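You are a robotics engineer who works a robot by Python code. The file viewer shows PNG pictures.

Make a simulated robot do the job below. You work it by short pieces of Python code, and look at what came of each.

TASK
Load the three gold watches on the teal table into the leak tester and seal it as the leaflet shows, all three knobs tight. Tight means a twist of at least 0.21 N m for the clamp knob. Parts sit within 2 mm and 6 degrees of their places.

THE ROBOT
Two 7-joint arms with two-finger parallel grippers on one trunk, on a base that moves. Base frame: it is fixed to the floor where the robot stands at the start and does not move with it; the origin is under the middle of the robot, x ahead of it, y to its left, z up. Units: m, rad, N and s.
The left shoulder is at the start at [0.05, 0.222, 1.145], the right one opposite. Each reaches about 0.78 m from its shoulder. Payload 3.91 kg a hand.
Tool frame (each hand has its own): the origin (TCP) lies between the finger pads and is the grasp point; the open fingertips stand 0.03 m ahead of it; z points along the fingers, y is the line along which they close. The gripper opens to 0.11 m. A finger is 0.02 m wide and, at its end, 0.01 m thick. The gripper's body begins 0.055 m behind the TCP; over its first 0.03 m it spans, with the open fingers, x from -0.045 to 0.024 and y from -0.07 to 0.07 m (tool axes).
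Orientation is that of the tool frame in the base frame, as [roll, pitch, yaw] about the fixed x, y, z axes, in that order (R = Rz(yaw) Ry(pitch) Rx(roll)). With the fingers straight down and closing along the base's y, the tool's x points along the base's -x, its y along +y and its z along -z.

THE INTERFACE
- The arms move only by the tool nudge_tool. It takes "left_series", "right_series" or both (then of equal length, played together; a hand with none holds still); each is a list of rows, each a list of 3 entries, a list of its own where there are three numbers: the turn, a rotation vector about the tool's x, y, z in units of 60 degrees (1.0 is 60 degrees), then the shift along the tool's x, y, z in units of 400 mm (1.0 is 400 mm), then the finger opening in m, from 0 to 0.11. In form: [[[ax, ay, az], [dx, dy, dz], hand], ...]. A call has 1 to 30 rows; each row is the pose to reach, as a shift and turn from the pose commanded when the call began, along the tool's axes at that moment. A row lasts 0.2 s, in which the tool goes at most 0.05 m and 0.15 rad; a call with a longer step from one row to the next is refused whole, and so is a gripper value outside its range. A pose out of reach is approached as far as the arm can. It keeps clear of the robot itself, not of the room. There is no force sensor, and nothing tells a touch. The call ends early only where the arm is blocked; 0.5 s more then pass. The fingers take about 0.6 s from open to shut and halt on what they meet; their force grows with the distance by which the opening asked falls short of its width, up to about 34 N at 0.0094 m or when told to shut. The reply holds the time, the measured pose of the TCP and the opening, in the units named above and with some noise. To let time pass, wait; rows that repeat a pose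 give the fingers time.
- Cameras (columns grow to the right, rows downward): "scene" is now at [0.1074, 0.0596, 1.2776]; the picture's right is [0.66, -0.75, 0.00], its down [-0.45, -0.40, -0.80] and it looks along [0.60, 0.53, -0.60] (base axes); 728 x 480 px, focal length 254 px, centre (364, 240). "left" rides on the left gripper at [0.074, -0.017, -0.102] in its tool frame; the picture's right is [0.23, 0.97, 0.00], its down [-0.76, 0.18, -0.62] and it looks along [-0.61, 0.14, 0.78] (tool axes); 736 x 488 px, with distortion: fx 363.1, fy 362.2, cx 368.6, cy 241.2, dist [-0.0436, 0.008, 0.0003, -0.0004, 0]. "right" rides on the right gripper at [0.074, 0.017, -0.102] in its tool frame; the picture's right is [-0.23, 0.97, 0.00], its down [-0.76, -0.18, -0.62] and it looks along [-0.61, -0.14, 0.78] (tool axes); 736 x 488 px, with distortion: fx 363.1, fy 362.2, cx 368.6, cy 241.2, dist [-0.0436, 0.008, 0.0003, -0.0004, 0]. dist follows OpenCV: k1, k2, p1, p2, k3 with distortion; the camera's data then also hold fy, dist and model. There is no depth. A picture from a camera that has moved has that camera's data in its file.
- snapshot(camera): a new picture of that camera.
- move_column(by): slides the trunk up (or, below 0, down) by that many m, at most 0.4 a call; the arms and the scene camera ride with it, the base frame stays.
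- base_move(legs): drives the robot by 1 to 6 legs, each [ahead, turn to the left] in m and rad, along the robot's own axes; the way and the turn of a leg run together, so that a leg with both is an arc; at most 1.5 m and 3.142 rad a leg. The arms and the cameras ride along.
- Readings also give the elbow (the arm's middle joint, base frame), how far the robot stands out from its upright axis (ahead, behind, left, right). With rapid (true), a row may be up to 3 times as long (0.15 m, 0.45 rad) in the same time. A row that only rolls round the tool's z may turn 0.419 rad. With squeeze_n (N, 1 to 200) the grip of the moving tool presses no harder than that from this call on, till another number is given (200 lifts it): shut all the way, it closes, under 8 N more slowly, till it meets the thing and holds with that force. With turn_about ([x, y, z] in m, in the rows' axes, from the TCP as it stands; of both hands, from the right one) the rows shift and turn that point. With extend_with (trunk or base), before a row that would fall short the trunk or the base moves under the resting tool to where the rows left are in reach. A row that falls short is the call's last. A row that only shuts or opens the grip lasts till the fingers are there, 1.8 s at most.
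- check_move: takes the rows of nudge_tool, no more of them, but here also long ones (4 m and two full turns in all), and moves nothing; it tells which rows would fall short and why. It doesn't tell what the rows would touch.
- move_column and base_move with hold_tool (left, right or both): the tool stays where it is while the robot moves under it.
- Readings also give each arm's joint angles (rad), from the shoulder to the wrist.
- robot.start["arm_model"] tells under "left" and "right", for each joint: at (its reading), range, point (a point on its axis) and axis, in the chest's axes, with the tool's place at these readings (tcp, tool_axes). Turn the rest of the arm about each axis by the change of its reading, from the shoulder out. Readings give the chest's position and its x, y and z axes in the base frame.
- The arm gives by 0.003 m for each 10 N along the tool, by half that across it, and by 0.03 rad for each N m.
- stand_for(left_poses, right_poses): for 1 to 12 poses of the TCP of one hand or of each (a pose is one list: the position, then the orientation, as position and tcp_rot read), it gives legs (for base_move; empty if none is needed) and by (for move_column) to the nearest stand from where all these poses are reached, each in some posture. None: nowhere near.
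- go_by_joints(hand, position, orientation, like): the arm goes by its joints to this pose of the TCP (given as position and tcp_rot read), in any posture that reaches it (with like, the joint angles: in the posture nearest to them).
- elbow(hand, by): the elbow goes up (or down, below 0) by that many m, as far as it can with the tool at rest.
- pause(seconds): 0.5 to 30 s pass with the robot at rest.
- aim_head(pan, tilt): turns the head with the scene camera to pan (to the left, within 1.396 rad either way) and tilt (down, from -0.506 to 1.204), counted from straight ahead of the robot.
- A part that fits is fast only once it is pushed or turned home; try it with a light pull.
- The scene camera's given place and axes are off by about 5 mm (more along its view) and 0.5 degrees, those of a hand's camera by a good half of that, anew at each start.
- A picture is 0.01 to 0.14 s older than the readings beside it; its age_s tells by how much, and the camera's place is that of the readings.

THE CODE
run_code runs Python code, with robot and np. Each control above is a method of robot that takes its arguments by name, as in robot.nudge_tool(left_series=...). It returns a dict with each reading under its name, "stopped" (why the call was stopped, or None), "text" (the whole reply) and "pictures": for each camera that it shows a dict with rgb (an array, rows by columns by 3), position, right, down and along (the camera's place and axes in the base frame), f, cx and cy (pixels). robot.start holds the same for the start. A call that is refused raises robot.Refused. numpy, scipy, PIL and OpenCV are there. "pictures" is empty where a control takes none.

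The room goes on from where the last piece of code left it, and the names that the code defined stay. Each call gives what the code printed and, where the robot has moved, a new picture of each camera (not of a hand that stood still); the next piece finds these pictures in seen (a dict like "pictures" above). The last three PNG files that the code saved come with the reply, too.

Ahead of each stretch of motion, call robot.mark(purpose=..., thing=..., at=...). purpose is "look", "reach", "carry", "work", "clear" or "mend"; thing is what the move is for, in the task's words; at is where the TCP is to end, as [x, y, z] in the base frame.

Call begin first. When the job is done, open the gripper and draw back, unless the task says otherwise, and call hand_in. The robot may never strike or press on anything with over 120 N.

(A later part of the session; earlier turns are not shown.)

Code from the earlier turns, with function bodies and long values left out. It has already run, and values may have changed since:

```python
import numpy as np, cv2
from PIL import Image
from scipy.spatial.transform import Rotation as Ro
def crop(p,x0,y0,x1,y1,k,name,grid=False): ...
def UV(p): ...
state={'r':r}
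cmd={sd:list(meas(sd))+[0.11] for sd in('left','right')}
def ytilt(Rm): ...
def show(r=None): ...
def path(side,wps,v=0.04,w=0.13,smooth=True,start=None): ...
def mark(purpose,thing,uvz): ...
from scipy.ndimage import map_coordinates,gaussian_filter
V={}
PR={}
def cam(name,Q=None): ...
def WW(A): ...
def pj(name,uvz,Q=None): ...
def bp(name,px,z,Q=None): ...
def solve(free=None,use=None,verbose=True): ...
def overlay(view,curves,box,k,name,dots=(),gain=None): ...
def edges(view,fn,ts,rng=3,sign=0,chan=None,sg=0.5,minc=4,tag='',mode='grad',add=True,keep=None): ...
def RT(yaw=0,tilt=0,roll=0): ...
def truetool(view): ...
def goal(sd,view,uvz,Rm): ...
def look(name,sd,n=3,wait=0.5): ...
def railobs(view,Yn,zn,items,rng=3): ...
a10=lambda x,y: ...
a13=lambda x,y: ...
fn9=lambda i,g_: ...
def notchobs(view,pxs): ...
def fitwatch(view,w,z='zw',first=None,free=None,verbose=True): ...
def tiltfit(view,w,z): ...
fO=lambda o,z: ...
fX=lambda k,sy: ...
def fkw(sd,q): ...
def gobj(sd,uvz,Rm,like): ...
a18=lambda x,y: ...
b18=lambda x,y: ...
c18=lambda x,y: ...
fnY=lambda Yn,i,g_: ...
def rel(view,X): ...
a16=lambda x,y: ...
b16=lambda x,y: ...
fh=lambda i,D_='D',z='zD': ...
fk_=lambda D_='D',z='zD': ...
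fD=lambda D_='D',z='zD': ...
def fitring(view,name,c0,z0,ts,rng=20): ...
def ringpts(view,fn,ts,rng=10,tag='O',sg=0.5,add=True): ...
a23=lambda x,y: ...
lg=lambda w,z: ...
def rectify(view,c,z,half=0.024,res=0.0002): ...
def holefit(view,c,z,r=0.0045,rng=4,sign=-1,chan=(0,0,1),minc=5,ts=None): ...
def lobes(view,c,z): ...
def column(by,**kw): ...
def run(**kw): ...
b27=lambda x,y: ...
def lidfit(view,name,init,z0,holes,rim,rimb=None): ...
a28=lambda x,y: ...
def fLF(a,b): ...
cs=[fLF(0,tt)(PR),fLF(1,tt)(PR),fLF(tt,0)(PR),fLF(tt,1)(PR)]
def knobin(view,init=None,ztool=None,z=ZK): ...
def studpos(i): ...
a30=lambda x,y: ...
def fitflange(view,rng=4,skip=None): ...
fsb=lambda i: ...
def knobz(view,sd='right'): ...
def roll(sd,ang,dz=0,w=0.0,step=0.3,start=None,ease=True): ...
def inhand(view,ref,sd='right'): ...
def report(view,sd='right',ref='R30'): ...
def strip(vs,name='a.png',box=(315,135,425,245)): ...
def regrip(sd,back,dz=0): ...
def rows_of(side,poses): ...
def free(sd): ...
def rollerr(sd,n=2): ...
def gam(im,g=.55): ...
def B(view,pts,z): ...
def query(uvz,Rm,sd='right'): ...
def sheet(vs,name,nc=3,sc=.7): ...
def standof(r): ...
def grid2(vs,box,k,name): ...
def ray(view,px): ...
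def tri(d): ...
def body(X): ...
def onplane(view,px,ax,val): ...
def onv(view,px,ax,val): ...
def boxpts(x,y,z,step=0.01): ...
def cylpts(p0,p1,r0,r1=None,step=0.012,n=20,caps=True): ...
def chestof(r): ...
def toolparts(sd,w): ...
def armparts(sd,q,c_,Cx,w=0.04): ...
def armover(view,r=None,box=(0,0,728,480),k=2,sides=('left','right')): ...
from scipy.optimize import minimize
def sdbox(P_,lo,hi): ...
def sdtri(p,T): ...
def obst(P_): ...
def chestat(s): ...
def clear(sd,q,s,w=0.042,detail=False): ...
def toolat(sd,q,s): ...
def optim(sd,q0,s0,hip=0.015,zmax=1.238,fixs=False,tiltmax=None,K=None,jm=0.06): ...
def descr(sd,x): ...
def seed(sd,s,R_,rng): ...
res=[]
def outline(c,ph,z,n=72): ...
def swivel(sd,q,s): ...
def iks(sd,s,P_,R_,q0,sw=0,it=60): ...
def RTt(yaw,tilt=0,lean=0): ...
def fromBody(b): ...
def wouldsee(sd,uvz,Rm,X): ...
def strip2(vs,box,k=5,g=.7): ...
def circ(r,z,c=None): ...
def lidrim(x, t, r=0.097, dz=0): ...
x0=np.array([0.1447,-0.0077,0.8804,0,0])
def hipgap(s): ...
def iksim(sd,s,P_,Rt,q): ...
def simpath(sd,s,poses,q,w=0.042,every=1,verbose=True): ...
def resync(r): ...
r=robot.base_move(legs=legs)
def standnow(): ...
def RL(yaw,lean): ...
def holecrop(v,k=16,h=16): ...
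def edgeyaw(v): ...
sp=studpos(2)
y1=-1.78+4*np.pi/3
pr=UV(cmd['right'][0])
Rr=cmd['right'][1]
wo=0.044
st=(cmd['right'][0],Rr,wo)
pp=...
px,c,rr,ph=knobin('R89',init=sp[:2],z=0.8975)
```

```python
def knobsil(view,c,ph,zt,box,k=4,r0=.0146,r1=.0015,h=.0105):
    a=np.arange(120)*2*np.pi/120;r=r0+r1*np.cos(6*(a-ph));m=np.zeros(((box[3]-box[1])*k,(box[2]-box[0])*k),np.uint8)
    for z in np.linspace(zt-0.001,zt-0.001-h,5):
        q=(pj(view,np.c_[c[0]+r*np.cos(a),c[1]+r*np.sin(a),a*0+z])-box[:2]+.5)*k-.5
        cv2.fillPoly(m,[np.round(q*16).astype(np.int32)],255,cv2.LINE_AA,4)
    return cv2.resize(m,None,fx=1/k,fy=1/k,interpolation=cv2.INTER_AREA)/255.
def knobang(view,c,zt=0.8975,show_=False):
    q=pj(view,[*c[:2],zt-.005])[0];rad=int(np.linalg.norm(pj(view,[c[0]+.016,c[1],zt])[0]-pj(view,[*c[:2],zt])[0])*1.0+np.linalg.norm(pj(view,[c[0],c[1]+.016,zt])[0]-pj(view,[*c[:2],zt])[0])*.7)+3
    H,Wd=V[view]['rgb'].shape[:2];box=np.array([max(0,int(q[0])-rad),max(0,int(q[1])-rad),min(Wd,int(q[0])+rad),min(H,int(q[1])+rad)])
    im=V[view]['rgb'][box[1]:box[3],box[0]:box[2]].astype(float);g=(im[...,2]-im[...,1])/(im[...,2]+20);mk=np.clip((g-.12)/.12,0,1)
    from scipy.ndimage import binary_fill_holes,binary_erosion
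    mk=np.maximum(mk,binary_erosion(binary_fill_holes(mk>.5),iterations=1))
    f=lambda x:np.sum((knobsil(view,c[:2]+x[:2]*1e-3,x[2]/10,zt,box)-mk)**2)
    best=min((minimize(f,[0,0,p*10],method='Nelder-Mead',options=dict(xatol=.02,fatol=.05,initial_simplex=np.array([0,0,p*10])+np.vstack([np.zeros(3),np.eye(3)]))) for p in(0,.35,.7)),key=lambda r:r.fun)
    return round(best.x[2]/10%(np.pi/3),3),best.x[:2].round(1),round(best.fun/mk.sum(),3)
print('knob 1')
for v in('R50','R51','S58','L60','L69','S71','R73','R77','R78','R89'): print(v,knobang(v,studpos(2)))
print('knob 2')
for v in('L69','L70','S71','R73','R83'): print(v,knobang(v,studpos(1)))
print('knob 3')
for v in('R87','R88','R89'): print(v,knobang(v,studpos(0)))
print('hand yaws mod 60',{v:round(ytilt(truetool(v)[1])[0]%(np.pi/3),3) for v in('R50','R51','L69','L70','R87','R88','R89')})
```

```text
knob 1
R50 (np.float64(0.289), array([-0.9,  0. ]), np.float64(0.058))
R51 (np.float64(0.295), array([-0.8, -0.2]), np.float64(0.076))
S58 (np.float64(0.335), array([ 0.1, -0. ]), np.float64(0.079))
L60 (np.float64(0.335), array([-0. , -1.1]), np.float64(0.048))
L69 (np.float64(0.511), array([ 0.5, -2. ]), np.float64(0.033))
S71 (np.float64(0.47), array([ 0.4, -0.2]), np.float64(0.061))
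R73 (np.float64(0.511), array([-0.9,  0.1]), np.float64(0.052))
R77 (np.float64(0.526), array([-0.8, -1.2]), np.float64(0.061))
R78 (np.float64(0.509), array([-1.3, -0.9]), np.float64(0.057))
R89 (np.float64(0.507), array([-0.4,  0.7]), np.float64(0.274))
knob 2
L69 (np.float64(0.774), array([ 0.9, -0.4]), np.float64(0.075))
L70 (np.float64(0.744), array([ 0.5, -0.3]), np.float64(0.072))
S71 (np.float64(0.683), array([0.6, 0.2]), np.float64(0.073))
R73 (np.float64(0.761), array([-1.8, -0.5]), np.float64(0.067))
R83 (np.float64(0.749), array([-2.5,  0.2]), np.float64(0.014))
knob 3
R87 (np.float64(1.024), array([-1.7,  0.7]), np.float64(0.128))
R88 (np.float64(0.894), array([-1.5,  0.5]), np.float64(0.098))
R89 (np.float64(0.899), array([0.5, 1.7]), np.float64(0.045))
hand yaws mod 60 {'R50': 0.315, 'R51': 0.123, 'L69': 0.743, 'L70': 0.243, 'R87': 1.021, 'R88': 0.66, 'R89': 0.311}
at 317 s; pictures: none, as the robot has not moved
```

```python
y1=0.51+2*np.pi/3
g,Rc=goal('right','R89',(0.1015,-0.0824,0.9165),RT(y1));print(g)
mark('work','clamp knob 1: tighten again',(0.1015,-0.0824,0.9165))
pp=path('right',[(g,Rc,0.04)],v=0.012)
run(right=pp+[(pp[-1][0],pp[-1][1],0.0)],squeeze_n=32)
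w0=state['r']['right_gripper_width'];look('R90','right',wait=0);report('R90','right','R77');names=['R90'];print(knobang('R90',sp))
for k in range(6):
    run(right=roll('right',0.22,0,step=0.11,ease=False),squeeze_n=32)
    nm='R%d'%(91+k);look(nm,'right',wait=0);report(nm,'right','R77');names.append(nm);print(knobang(nm,sp))
    if state['r']['right_gripper_width']>w0+0.0008: break
show();Image.fromarray(strip2(names[-4:],(322,135,412,240))).save('a.png')
```

```text
(np.float64(0.10034029268448205), np.float64(-0.08508368183640054), np.float64(0.9174762949114819))
R90 tcp z 0.9175 read z 0.917 cmd z 0.9175 gap mm -0.65 knob in tool [-0.24  0.19 19.31] stud [-0.63  1.12 26.6 ] lag 0.035 roll err -0.003 -0.0033 w 0.0268 q7 1.058 yaw 2.611
(np.float64(0.505), array([0. , 1.5]), np.float64(0.176))
R91 tcp z 0.9173 read z 0.9169 cmd z 0.9175 gap mm -0.85 knob in tool [-0.84  0.15 19.31] stud [-0.72  0.94 26.4 ] lag 0.248 roll err -0.017 -0.017 w 0.0289 q7 1.262 yaw 2.404
(np.float64(0.506), array([-0.2,  1.7]), np.float64(0.256))
left uvz [-0.3312  0.3802  1.0065] yaw,tilt,roll [0.616 0.003 0.002] w 0.0448 err mm [-1.3  0.4  1.6] rot [-0.    -0.001  0.001] q [1.772, 0.824, -1.955, 2.316, -1.634, 1.304, -2.604]
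right uvz [ 0.1027 -0.0838  0.9169] yaw,tilt,roll [ 2.404e+00 -0.000e+00  1.000e-03] w 0.0289 err mm [ 2.4  1.3 -0.6] rot [ 0.001 -0.004  0.017] q [-0.599, 1.436, -1.979, 2.423, -1.061, -1.304, 1.262]
t 319.6 stopped None chest z 1.2358
at 320 s; pictures: scene, right, a.png
```

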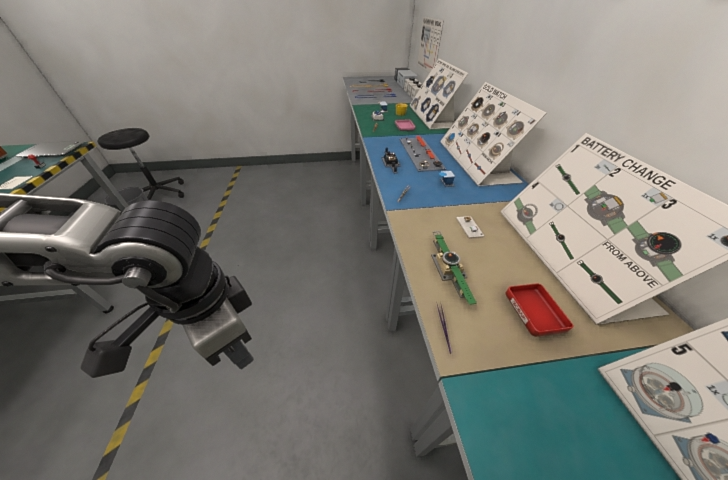

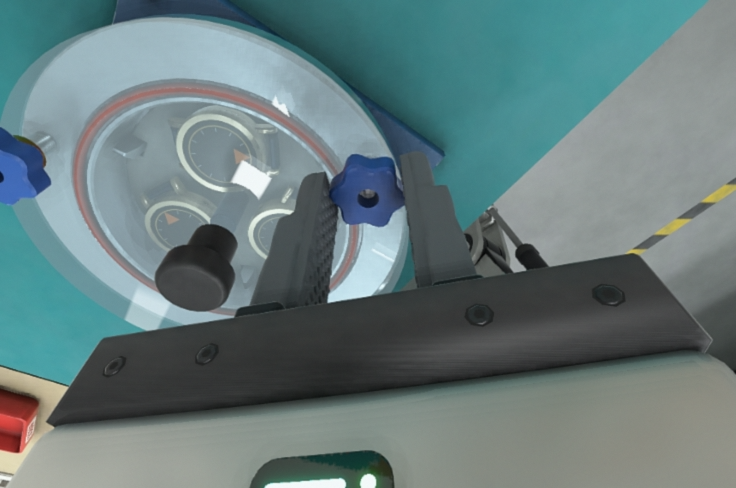

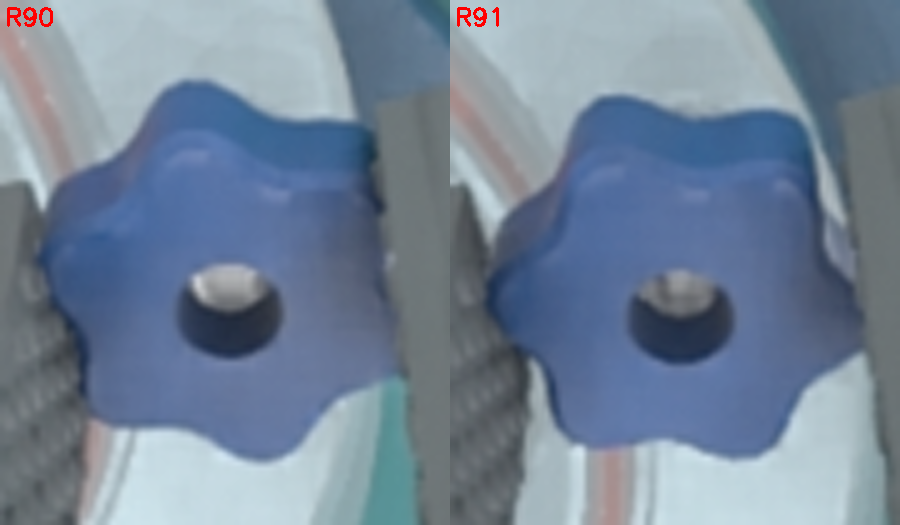

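```python
def polarstrip(v,a0,z,r0=.060,r1=.080,da=0.12):
    rr=np.arange(r0,r1,.00005);aa=a0+np.linspace(-da,da,60);T=PR['T']
    X=np.stack([T[0]+np.outer(np.cos(aa),rr),T[1]+np.outer(np.sin(aa),rr),np.full((len(aa),len(rr)),z)],-1).reshape(-1,3)
    q=pj(v,X);im=V[v]['rgb'];out=np.stack([map_coordinates(im[...,k].astype(float),q.T[::-1],order=3,mode='constant').reshape(len(aa),len(rr)) for k in range(3)],-1)
    o=UV(cam(v)['position']);n=np.array([np.cos(a0),np.sin(a0)]);sl=((T[:2]+.072*n-o[:2])@n)/(o[2]-z)
    return np.clip(out,0,255).astype(np.uint8),sl,pj(v,[*(T[:2]+.072*n),z])[0]
rows_=[]
for v in('R9','R13','R14','L18','R25'):
    best=[]
    for a0 in np.arange(0,6.28,.35):
        im,sl,q=polarstrip(v,a0,0.8652)
        if 20<q[0]<716 and 20<q[1]<255 and not(225<q[0]<520 and q[1]>140): best.append((sl,a0,im))
    best.sort(key=lambda b:b[0])
    for sl,a0,im in(best[0],best[len(best)//2],best[-1]):
        im=cv2.resize(im,None,fx=3,fy=1.2);cv2.putText(im,'%s a=%.2f slope=%.2f'%(v,a0,sl),(5,20),0,.6,(0,0,255),2)
        for j in range(21): cv2.line(im,(j*60,62),(j*60,72),(255,0,0) if j%5==0 else (0,160,0),1)
        rows_.append(im)
Image.fromarray(np.vstack(rows_)).save('a.png')
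```

```text
at 320 s; pictures: a.png
```

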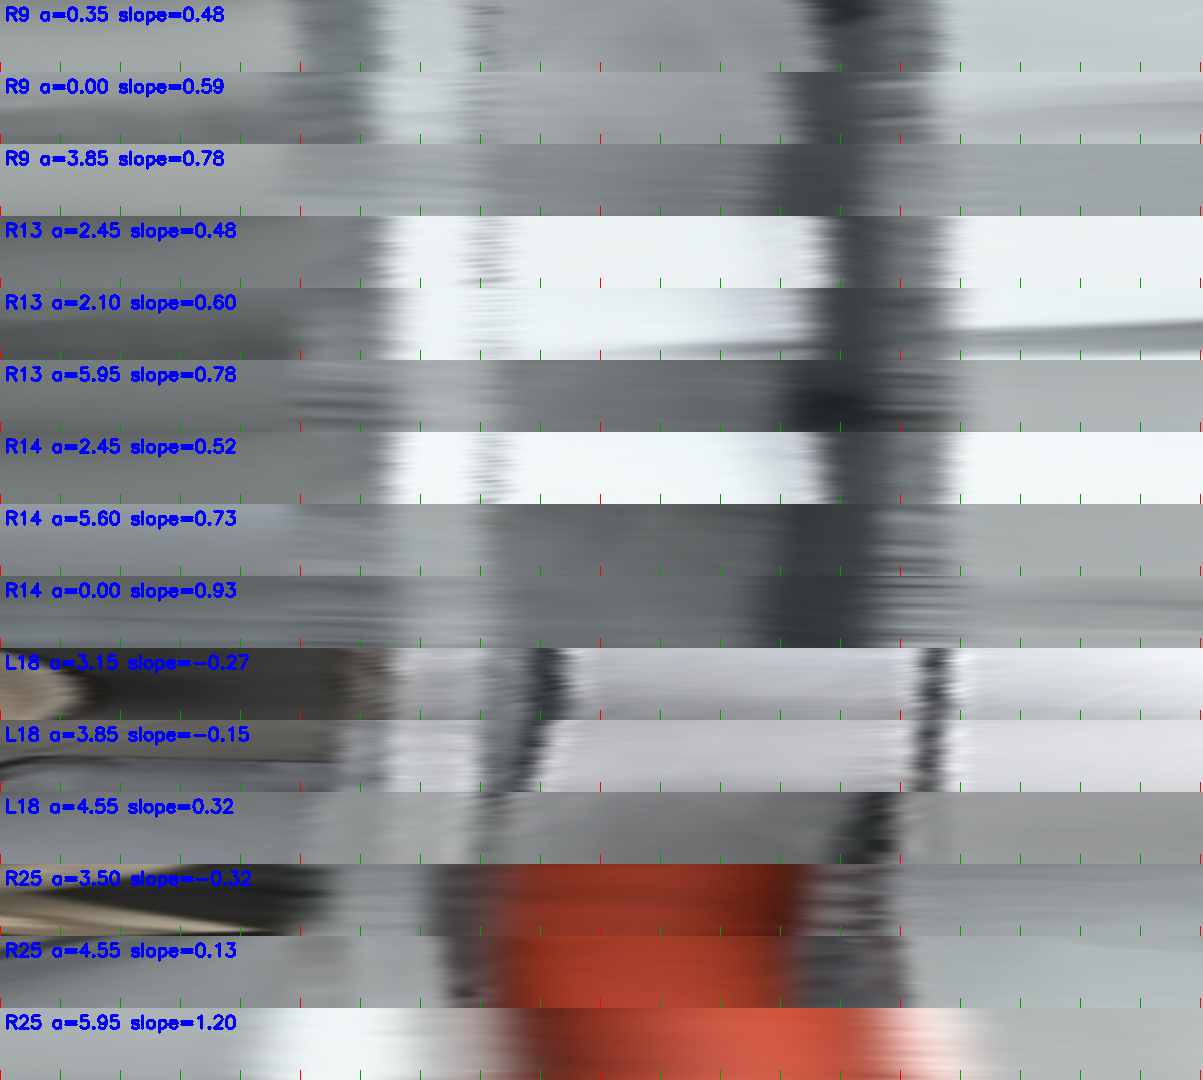

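```python
pr=UV(cmd['right'][0]);Rr=cmd['right'][1];st=(cmd['right'][0],Rr,0.046);end=(0.17,-0.17,1.08)
pp=[st]+path('right',[((pr[0]+0.002,pr[1]-0.003,0.955),Rr,0.046),((0.135,-0.14,1.01),RT(2.2),0.07),(end,RT(1.9),0.1)],v=0.04,start=st)
qo,cl=simpath('right',standnow(),pp,np.array(state['r']['right_joint angles']),every=2)
mark('clear','clamp knob 1: let go and draw back',end)
run(right=pp,squeeze_n=200);look('R95','right',wait=0.5);show()
for i in range(3): print(i,knobang('R95',studpos(i)))
Image.fromarray(cv2.resize(gam(V['R95']['rgb'],.9)[40:320,180:560],None,fx=4,fy=4,interpolation=cv2.INTER_CUBIC)).save('a.png')
```

```text
[ 0.1   -0.085  0.917] e 0.0 [-0.6   1.42 -1.98  2.42 -1.06 -1.31  1.27] sw -1.46 f2-tester -0.0277 fore-board 0.1437
[ 0.11  -0.1    0.968] e 0.0 [-0.72  1.48 -2.08  2.45 -1.27 -1.41  1.38] sw -1.5 f2-tester 0.0225 fore-board 0.1538
[ 0.138 -0.142  1.016] e 0.0 [-0.85  1.48 -2.2   2.3  -1.46 -1.54  1.71] sw -1.59 f2-tester 0.0709 fore-board 0.1571
[ 0.165 -0.165  1.069] e 0.0 [-0.97  1.47 -2.29  2.18 -1.59 -1.7   2.06] sw -1.68 elbow-board 0.1226 fore-board 0.1633
[ 0.17 -0.17  1.08] e 0.0 [-0.99  1.46 -2.31  2.15 -1.61 -1.74  2.12] sw -1.7 elbow-board 0.1231 fore-board 0.1643
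left uvz [-0.3313  0.3801  1.0066] yaw,tilt,roll [0.616 0.004 0.002] w 0.0448 err mm [-1.4  0.2  1.7] rot [ 0.    -0.002  0.001] q [1.772, 0.824, -1.955, 2.316, -1.634, 1.304, -2.604]
right uvz [ 0.1721 -0.1676  1.0794] yaw,tilt,roll [1.902 0.002 0.005] w 0.1002 err mm [ 2.1  2.4 -0.6] rot [0.    0.005 0.002] q [-0.998, 1.482, -2.293, 2.155, -1.618, -1.723, 2.136]
t 322.8 stopped None chest z 1.2358
0 (np.float64(0.913), array([2.1, 0.9]), np.float64(0.052))
1 (np.float64(0.772), array([1.3, 0. ]), np.float64(6.113))
2 (np.float64(0.531), array([1.6, 0.4]), np.float64(0.179))
at 323 s; pictures: scene, right, a.png
```

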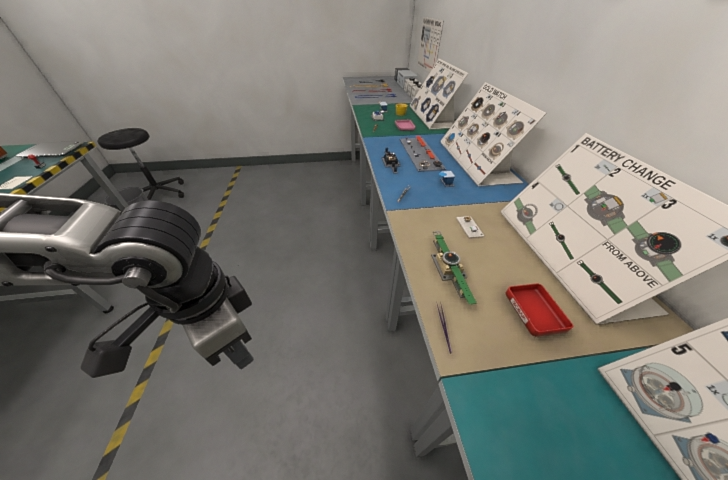

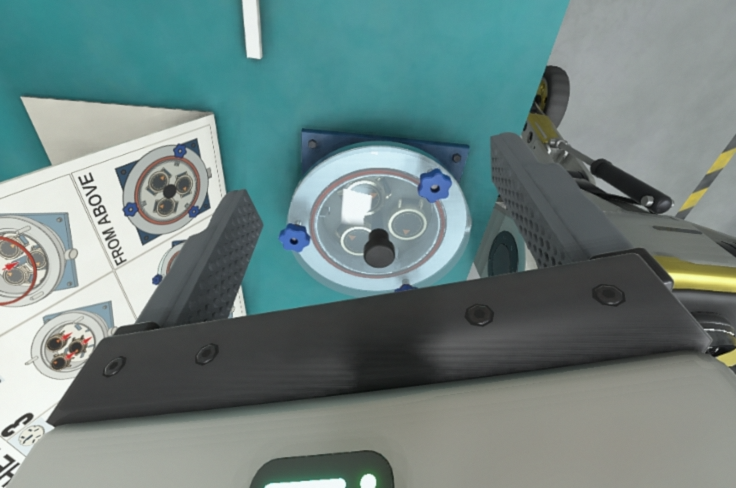

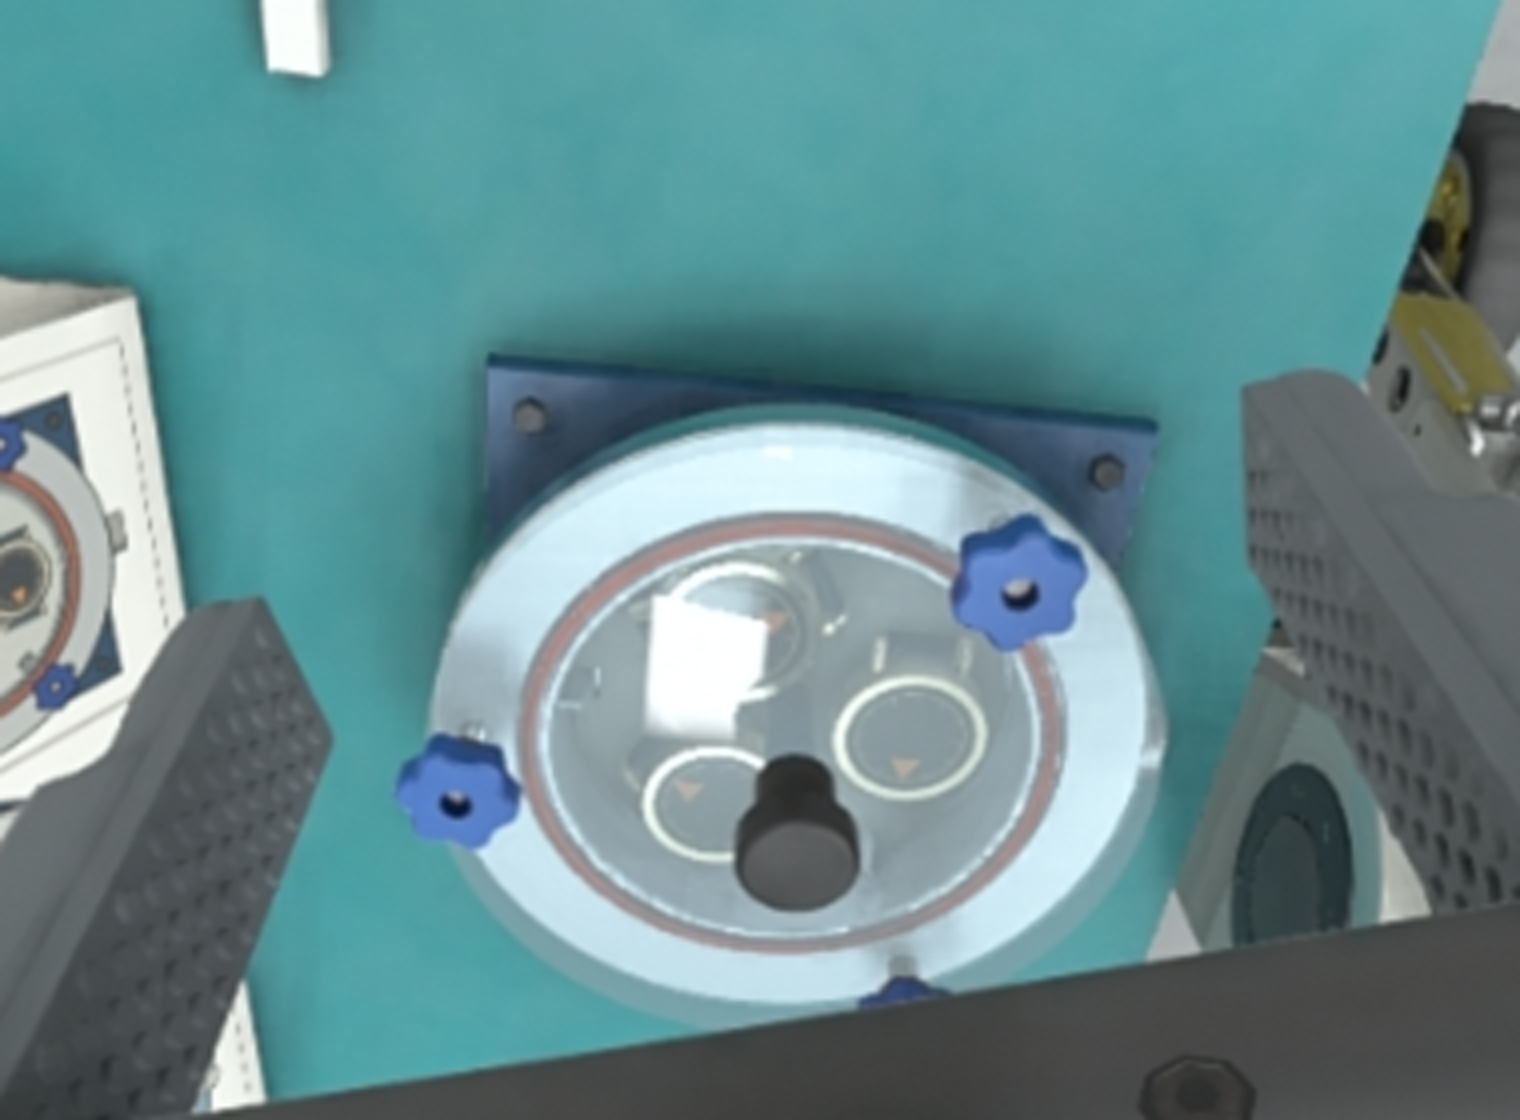

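```python
from scipy.optimize import least_squares
ts=np.arange(0,6.283,.05);obsl=[]
for v in('R83','R88','R89','R91','R95'):
    fitflange(v);solve(free=['n_'+v],verbose=False)
    o=UV(cam(v)['position']);T=PR['T'];keep=[]
    for t in ts:
        n=np.array([np.cos(t),np.sin(t)]);X=lidrim(x0,np.array([t]))[0];q=pj(v,X)[0];qo=pj(v,X+[*(n*.004),0])[0]
        if (X[:2]-o[:2])@n/(o[2]-X[2])>0.25 and 8<min(q[0],qo[0]) and max(q[0],qo[0])<728 and 8<min(q[1],qo[1]) and max(q[1],qo[1])<480:
            a=V[v]['rgb'][int(qo[1]),int(qo[0])].astype(float)
            if a[1]-a[0]>55 and abs(a[2]-a[1])<20: keep.append(t)
    for t in keep:
        P_=edges(v,lambda Q,tt:lidrim(x0,tt),[t],rng=3,chan=(1,0,0),add=False,minc=5)
        if len(P_): obsl.append((v,P_[0]))
def res(x):
    out=[]
    for v,p in obsl:
        o,n=ray(v,p);nn=np.array([-x[3],-x[4],1]);X=o+n*((x[:3]-o)@nn)/(n@nn);out.append((np.linalg.norm(X-x[:3])-.097)*1e3)
    return np.r_[out,(x[:2]-PR['T'][:2])*1e3/1.0]
r=least_squares(res,x0,loss='soft_l1',f_scale=.3,x_scale=[1e-3,1e-3,1e-3,.01,.01]);print(len(obsl),'lid centre-T mm',((r.x[:2]-PR['T'][:2])*1e3).round(2),'top z',r.x[2].round(4),'slopes',r.x[3:].round(4))
print({k:np.round(PR[k],4).tolist() for k in('s1','s2','s3','zs1','zs2','zs3','rw','rd')})
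cs=[np.c_[PR[k][0]+PR['rw'][0]*np.cos(ts[::3]),PR[k][1]+PR['rw'][0]*np.sin(ts[::3]),np.full(len(ts[::3]),PR['z'+k][0])] for k in('s1','s2','s3')]
overlay('R95',cs+[outline(studpos(1)+[.001,0,0],0.75,.8865,60),lidrim(r.x,ts)],(270,125,490,305),6,'a.png')
overlay('R89',cs,(100,60,360,280),5,'b.png')
```

```text
Traceback (most recent call last):
  File "code160", line 4, in <module>
    fitflange(v);solve(free=['n_'+v],verbose=False)
                 ~~~~~^^^^^^^^^^^^^^^^^^^^^^^^^^^^^
  File "code14", line 49, in solve
    idx=np.cumsum([0]+[len(PR[n]) for n in names]);x0=np.concatenate([PR[n] for n in names])
                                                      ~~~~~~~~~~~~~~^^^^^^^^^^^^^^^^^^^^^^^^
ValueError: need at least one array to concatenate
at 323 s; pictures: none, as the robot has not moved
```

```python
ts=np.arange(0,6.283,.05);obsl=[]
for v in('R77','R83','R88','R89','R91','R95'):
    try: n_=fitflange(v);solve(free=['n_'+v],verbose=False)
    except Exception as e: print(v,'no flange fit');continue
    if v in('R77','R83'): continue
    o=UV(cam(v)['position']);T=PR['T'];keep=[]
    for t in ts:
        n=np.array([np.cos(t),np.sin(t)]);X=lidrim(x0,np.array([t]))[0];q=pj(v,X)[0];qo=pj(v,X+[*(n*.004),0])[0]
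        if (X[:2]-o[:2])@n/(o[2]-X[2])>0.2 and 8<min(q[0],qo[0]) and max(q[0],qo[0])<728 and 8<min(q[1],qo[1]) and max(q[1],qo[1])<480:
            a=V[v]['rgb'][int(qo[1]),int(qo[0])].astype(float)
            if a[1]-a[0]>50 and abs(a[2]-a[1])<20: keep.append(t)
    for t in keep:
        P_=edges(v,lambda Q,tt:lidrim(x0,tt),[t],rng=3,chan=(1,0,0),add=False,minc=5)
        if len(P_): obsl.append((v,P_[0]))
    print(v,n_,len(keep))
def res(x):
    out=[]
    for v,p in obsl:
        o,n=ray(v,p);nn=np.array([-x[3],-x[4],1]);X=o+n*((x[:3]-o)@nn)/(n@nn);out.append((np.linalg.norm(X-x[:3])-.097)*1e3)
    return np.r_[out,(x[:2]-PR['T'][:2])*1e3/1.0]
r=least_squares(res,x0,loss='soft_l1',f_scale=.3,x_scale=[1e-3,1e-3,1e-3,.01,.01]);print(len(obsl),'lid centre-T mm',((r.x[:2]-PR['T'][:2])*1e3).round(2),'top z',r.x[2].round(4),'slopes',r.x[3:].round(4))
print({k:np.round(PR[k],4).tolist() for k in('s1','s2','s3','zs1','zs2','zs3','rw','rd')})
cs=[np.c_[PR[k][0]+PR['rd'][0]*np.cos(ts[::4]),PR[k][1]+PR['rd'][0]*np.sin(ts[::4]),np.full(len(ts[::4]),PR['z'+k][0])] for k in('s1','s2','s3')]
overlay('R95',cs+[outline(studpos(1)+[.001,0,0],0.75,.8865,60),lidrim(x0,ts)],(270,125,490,305),6,'a.png')
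overlay('R89',cs+[lidrim(x0,ts)],(20,0,420,320),4,'b.png')
```

```text
R88 19 11
R89 31 42
R91 32 24
R95 no flange fit
76 lid centre-T mm [-0.47 -0.31] top z 0.8801 slopes [-0.0037 -0.0066]
{'s1': [0.1632, 0.0219, -0.5245], 's2': [0.1623, -0.0373, -2.6191], 's3': [0.1108, -0.0076, 1.5605], 'zs1': [0.852], 'zs2': [0.8543], 'zs3': [0.8529], 'rw': [0.0201], 'rd': [0.0159]}
at 323 s; pictures: a.png, b.png
```

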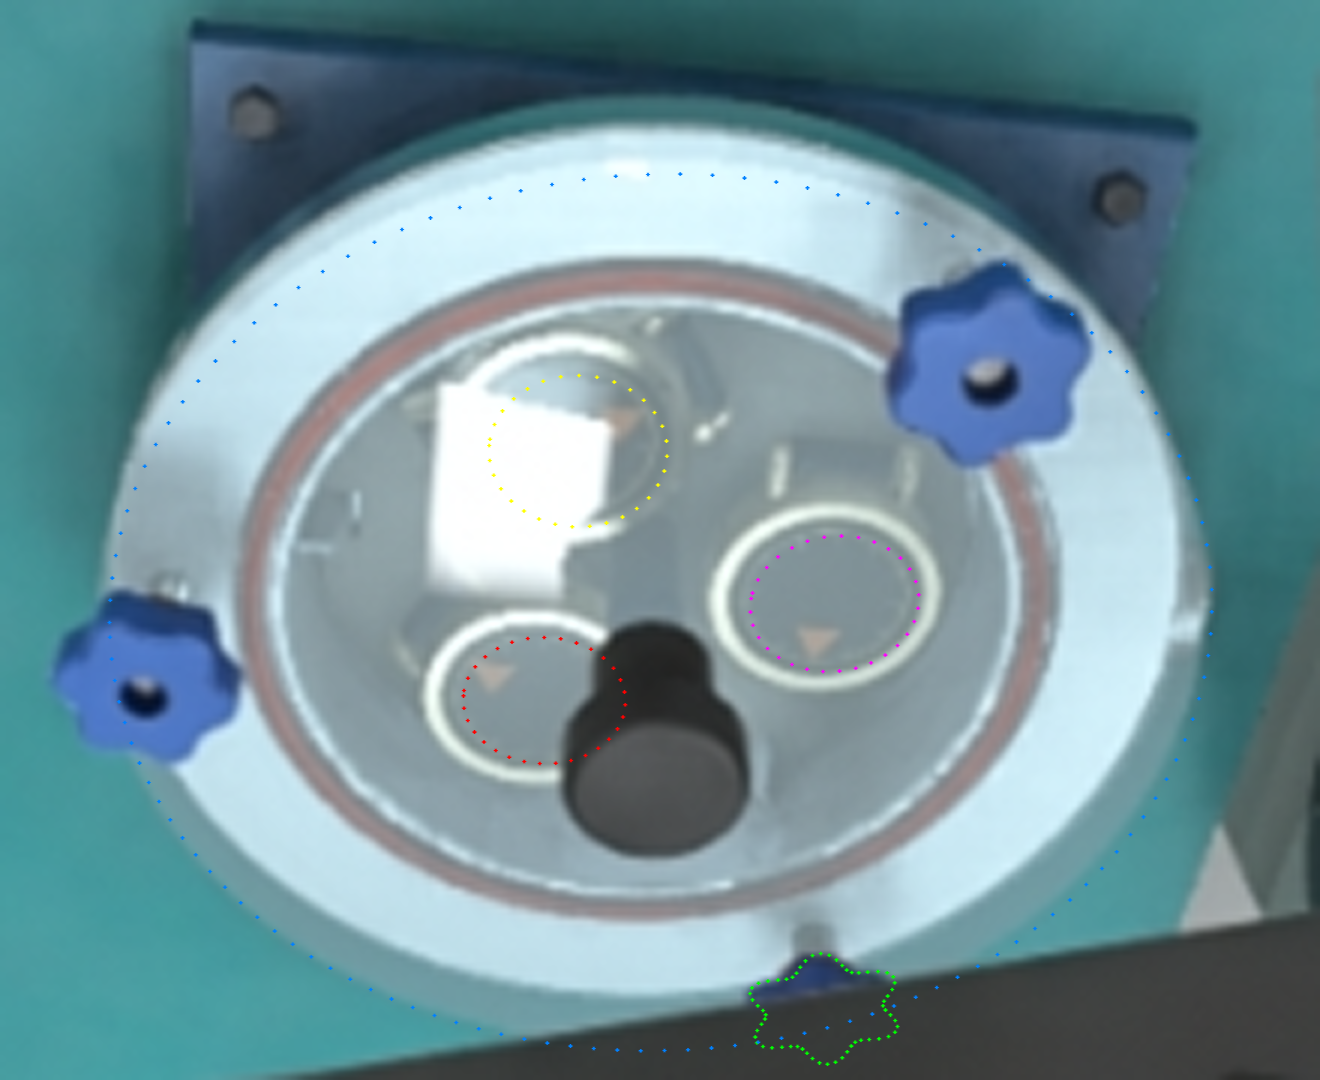

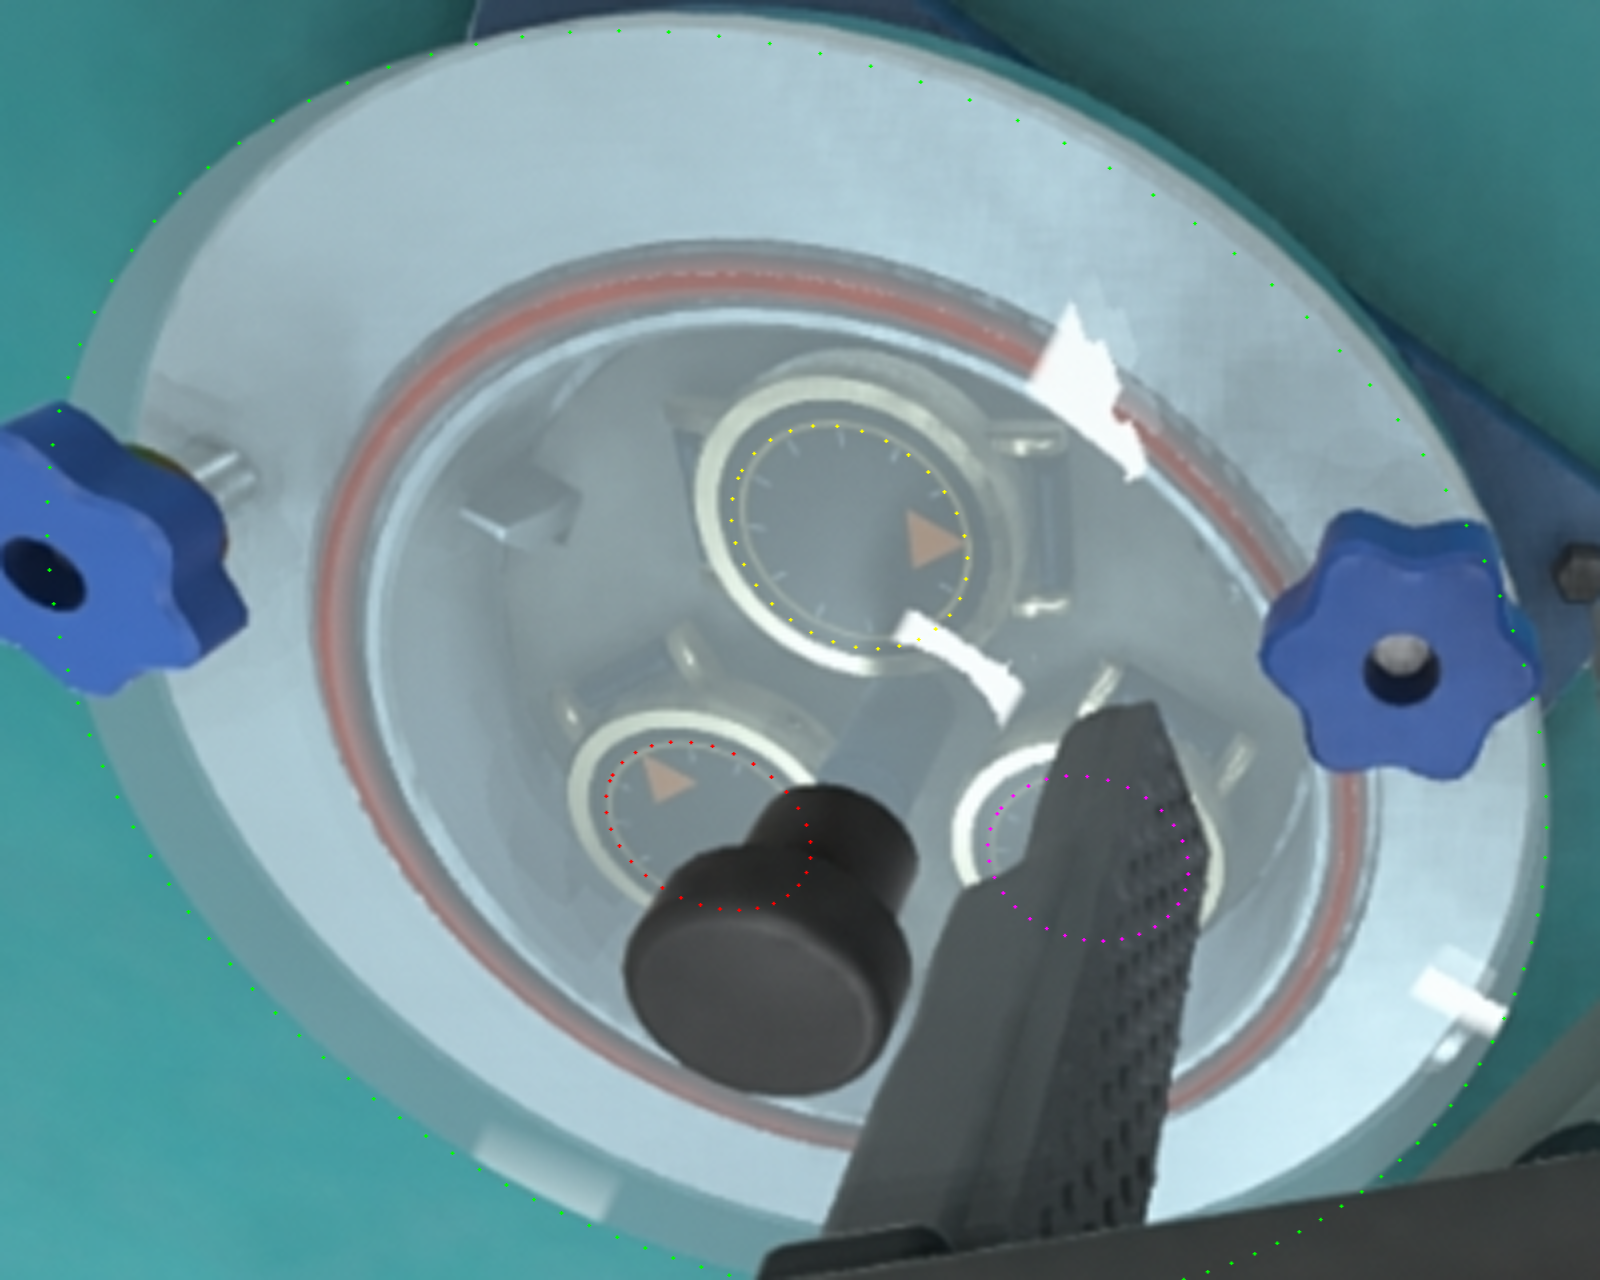

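Request:
hand_in()

```text
Handed in.
```

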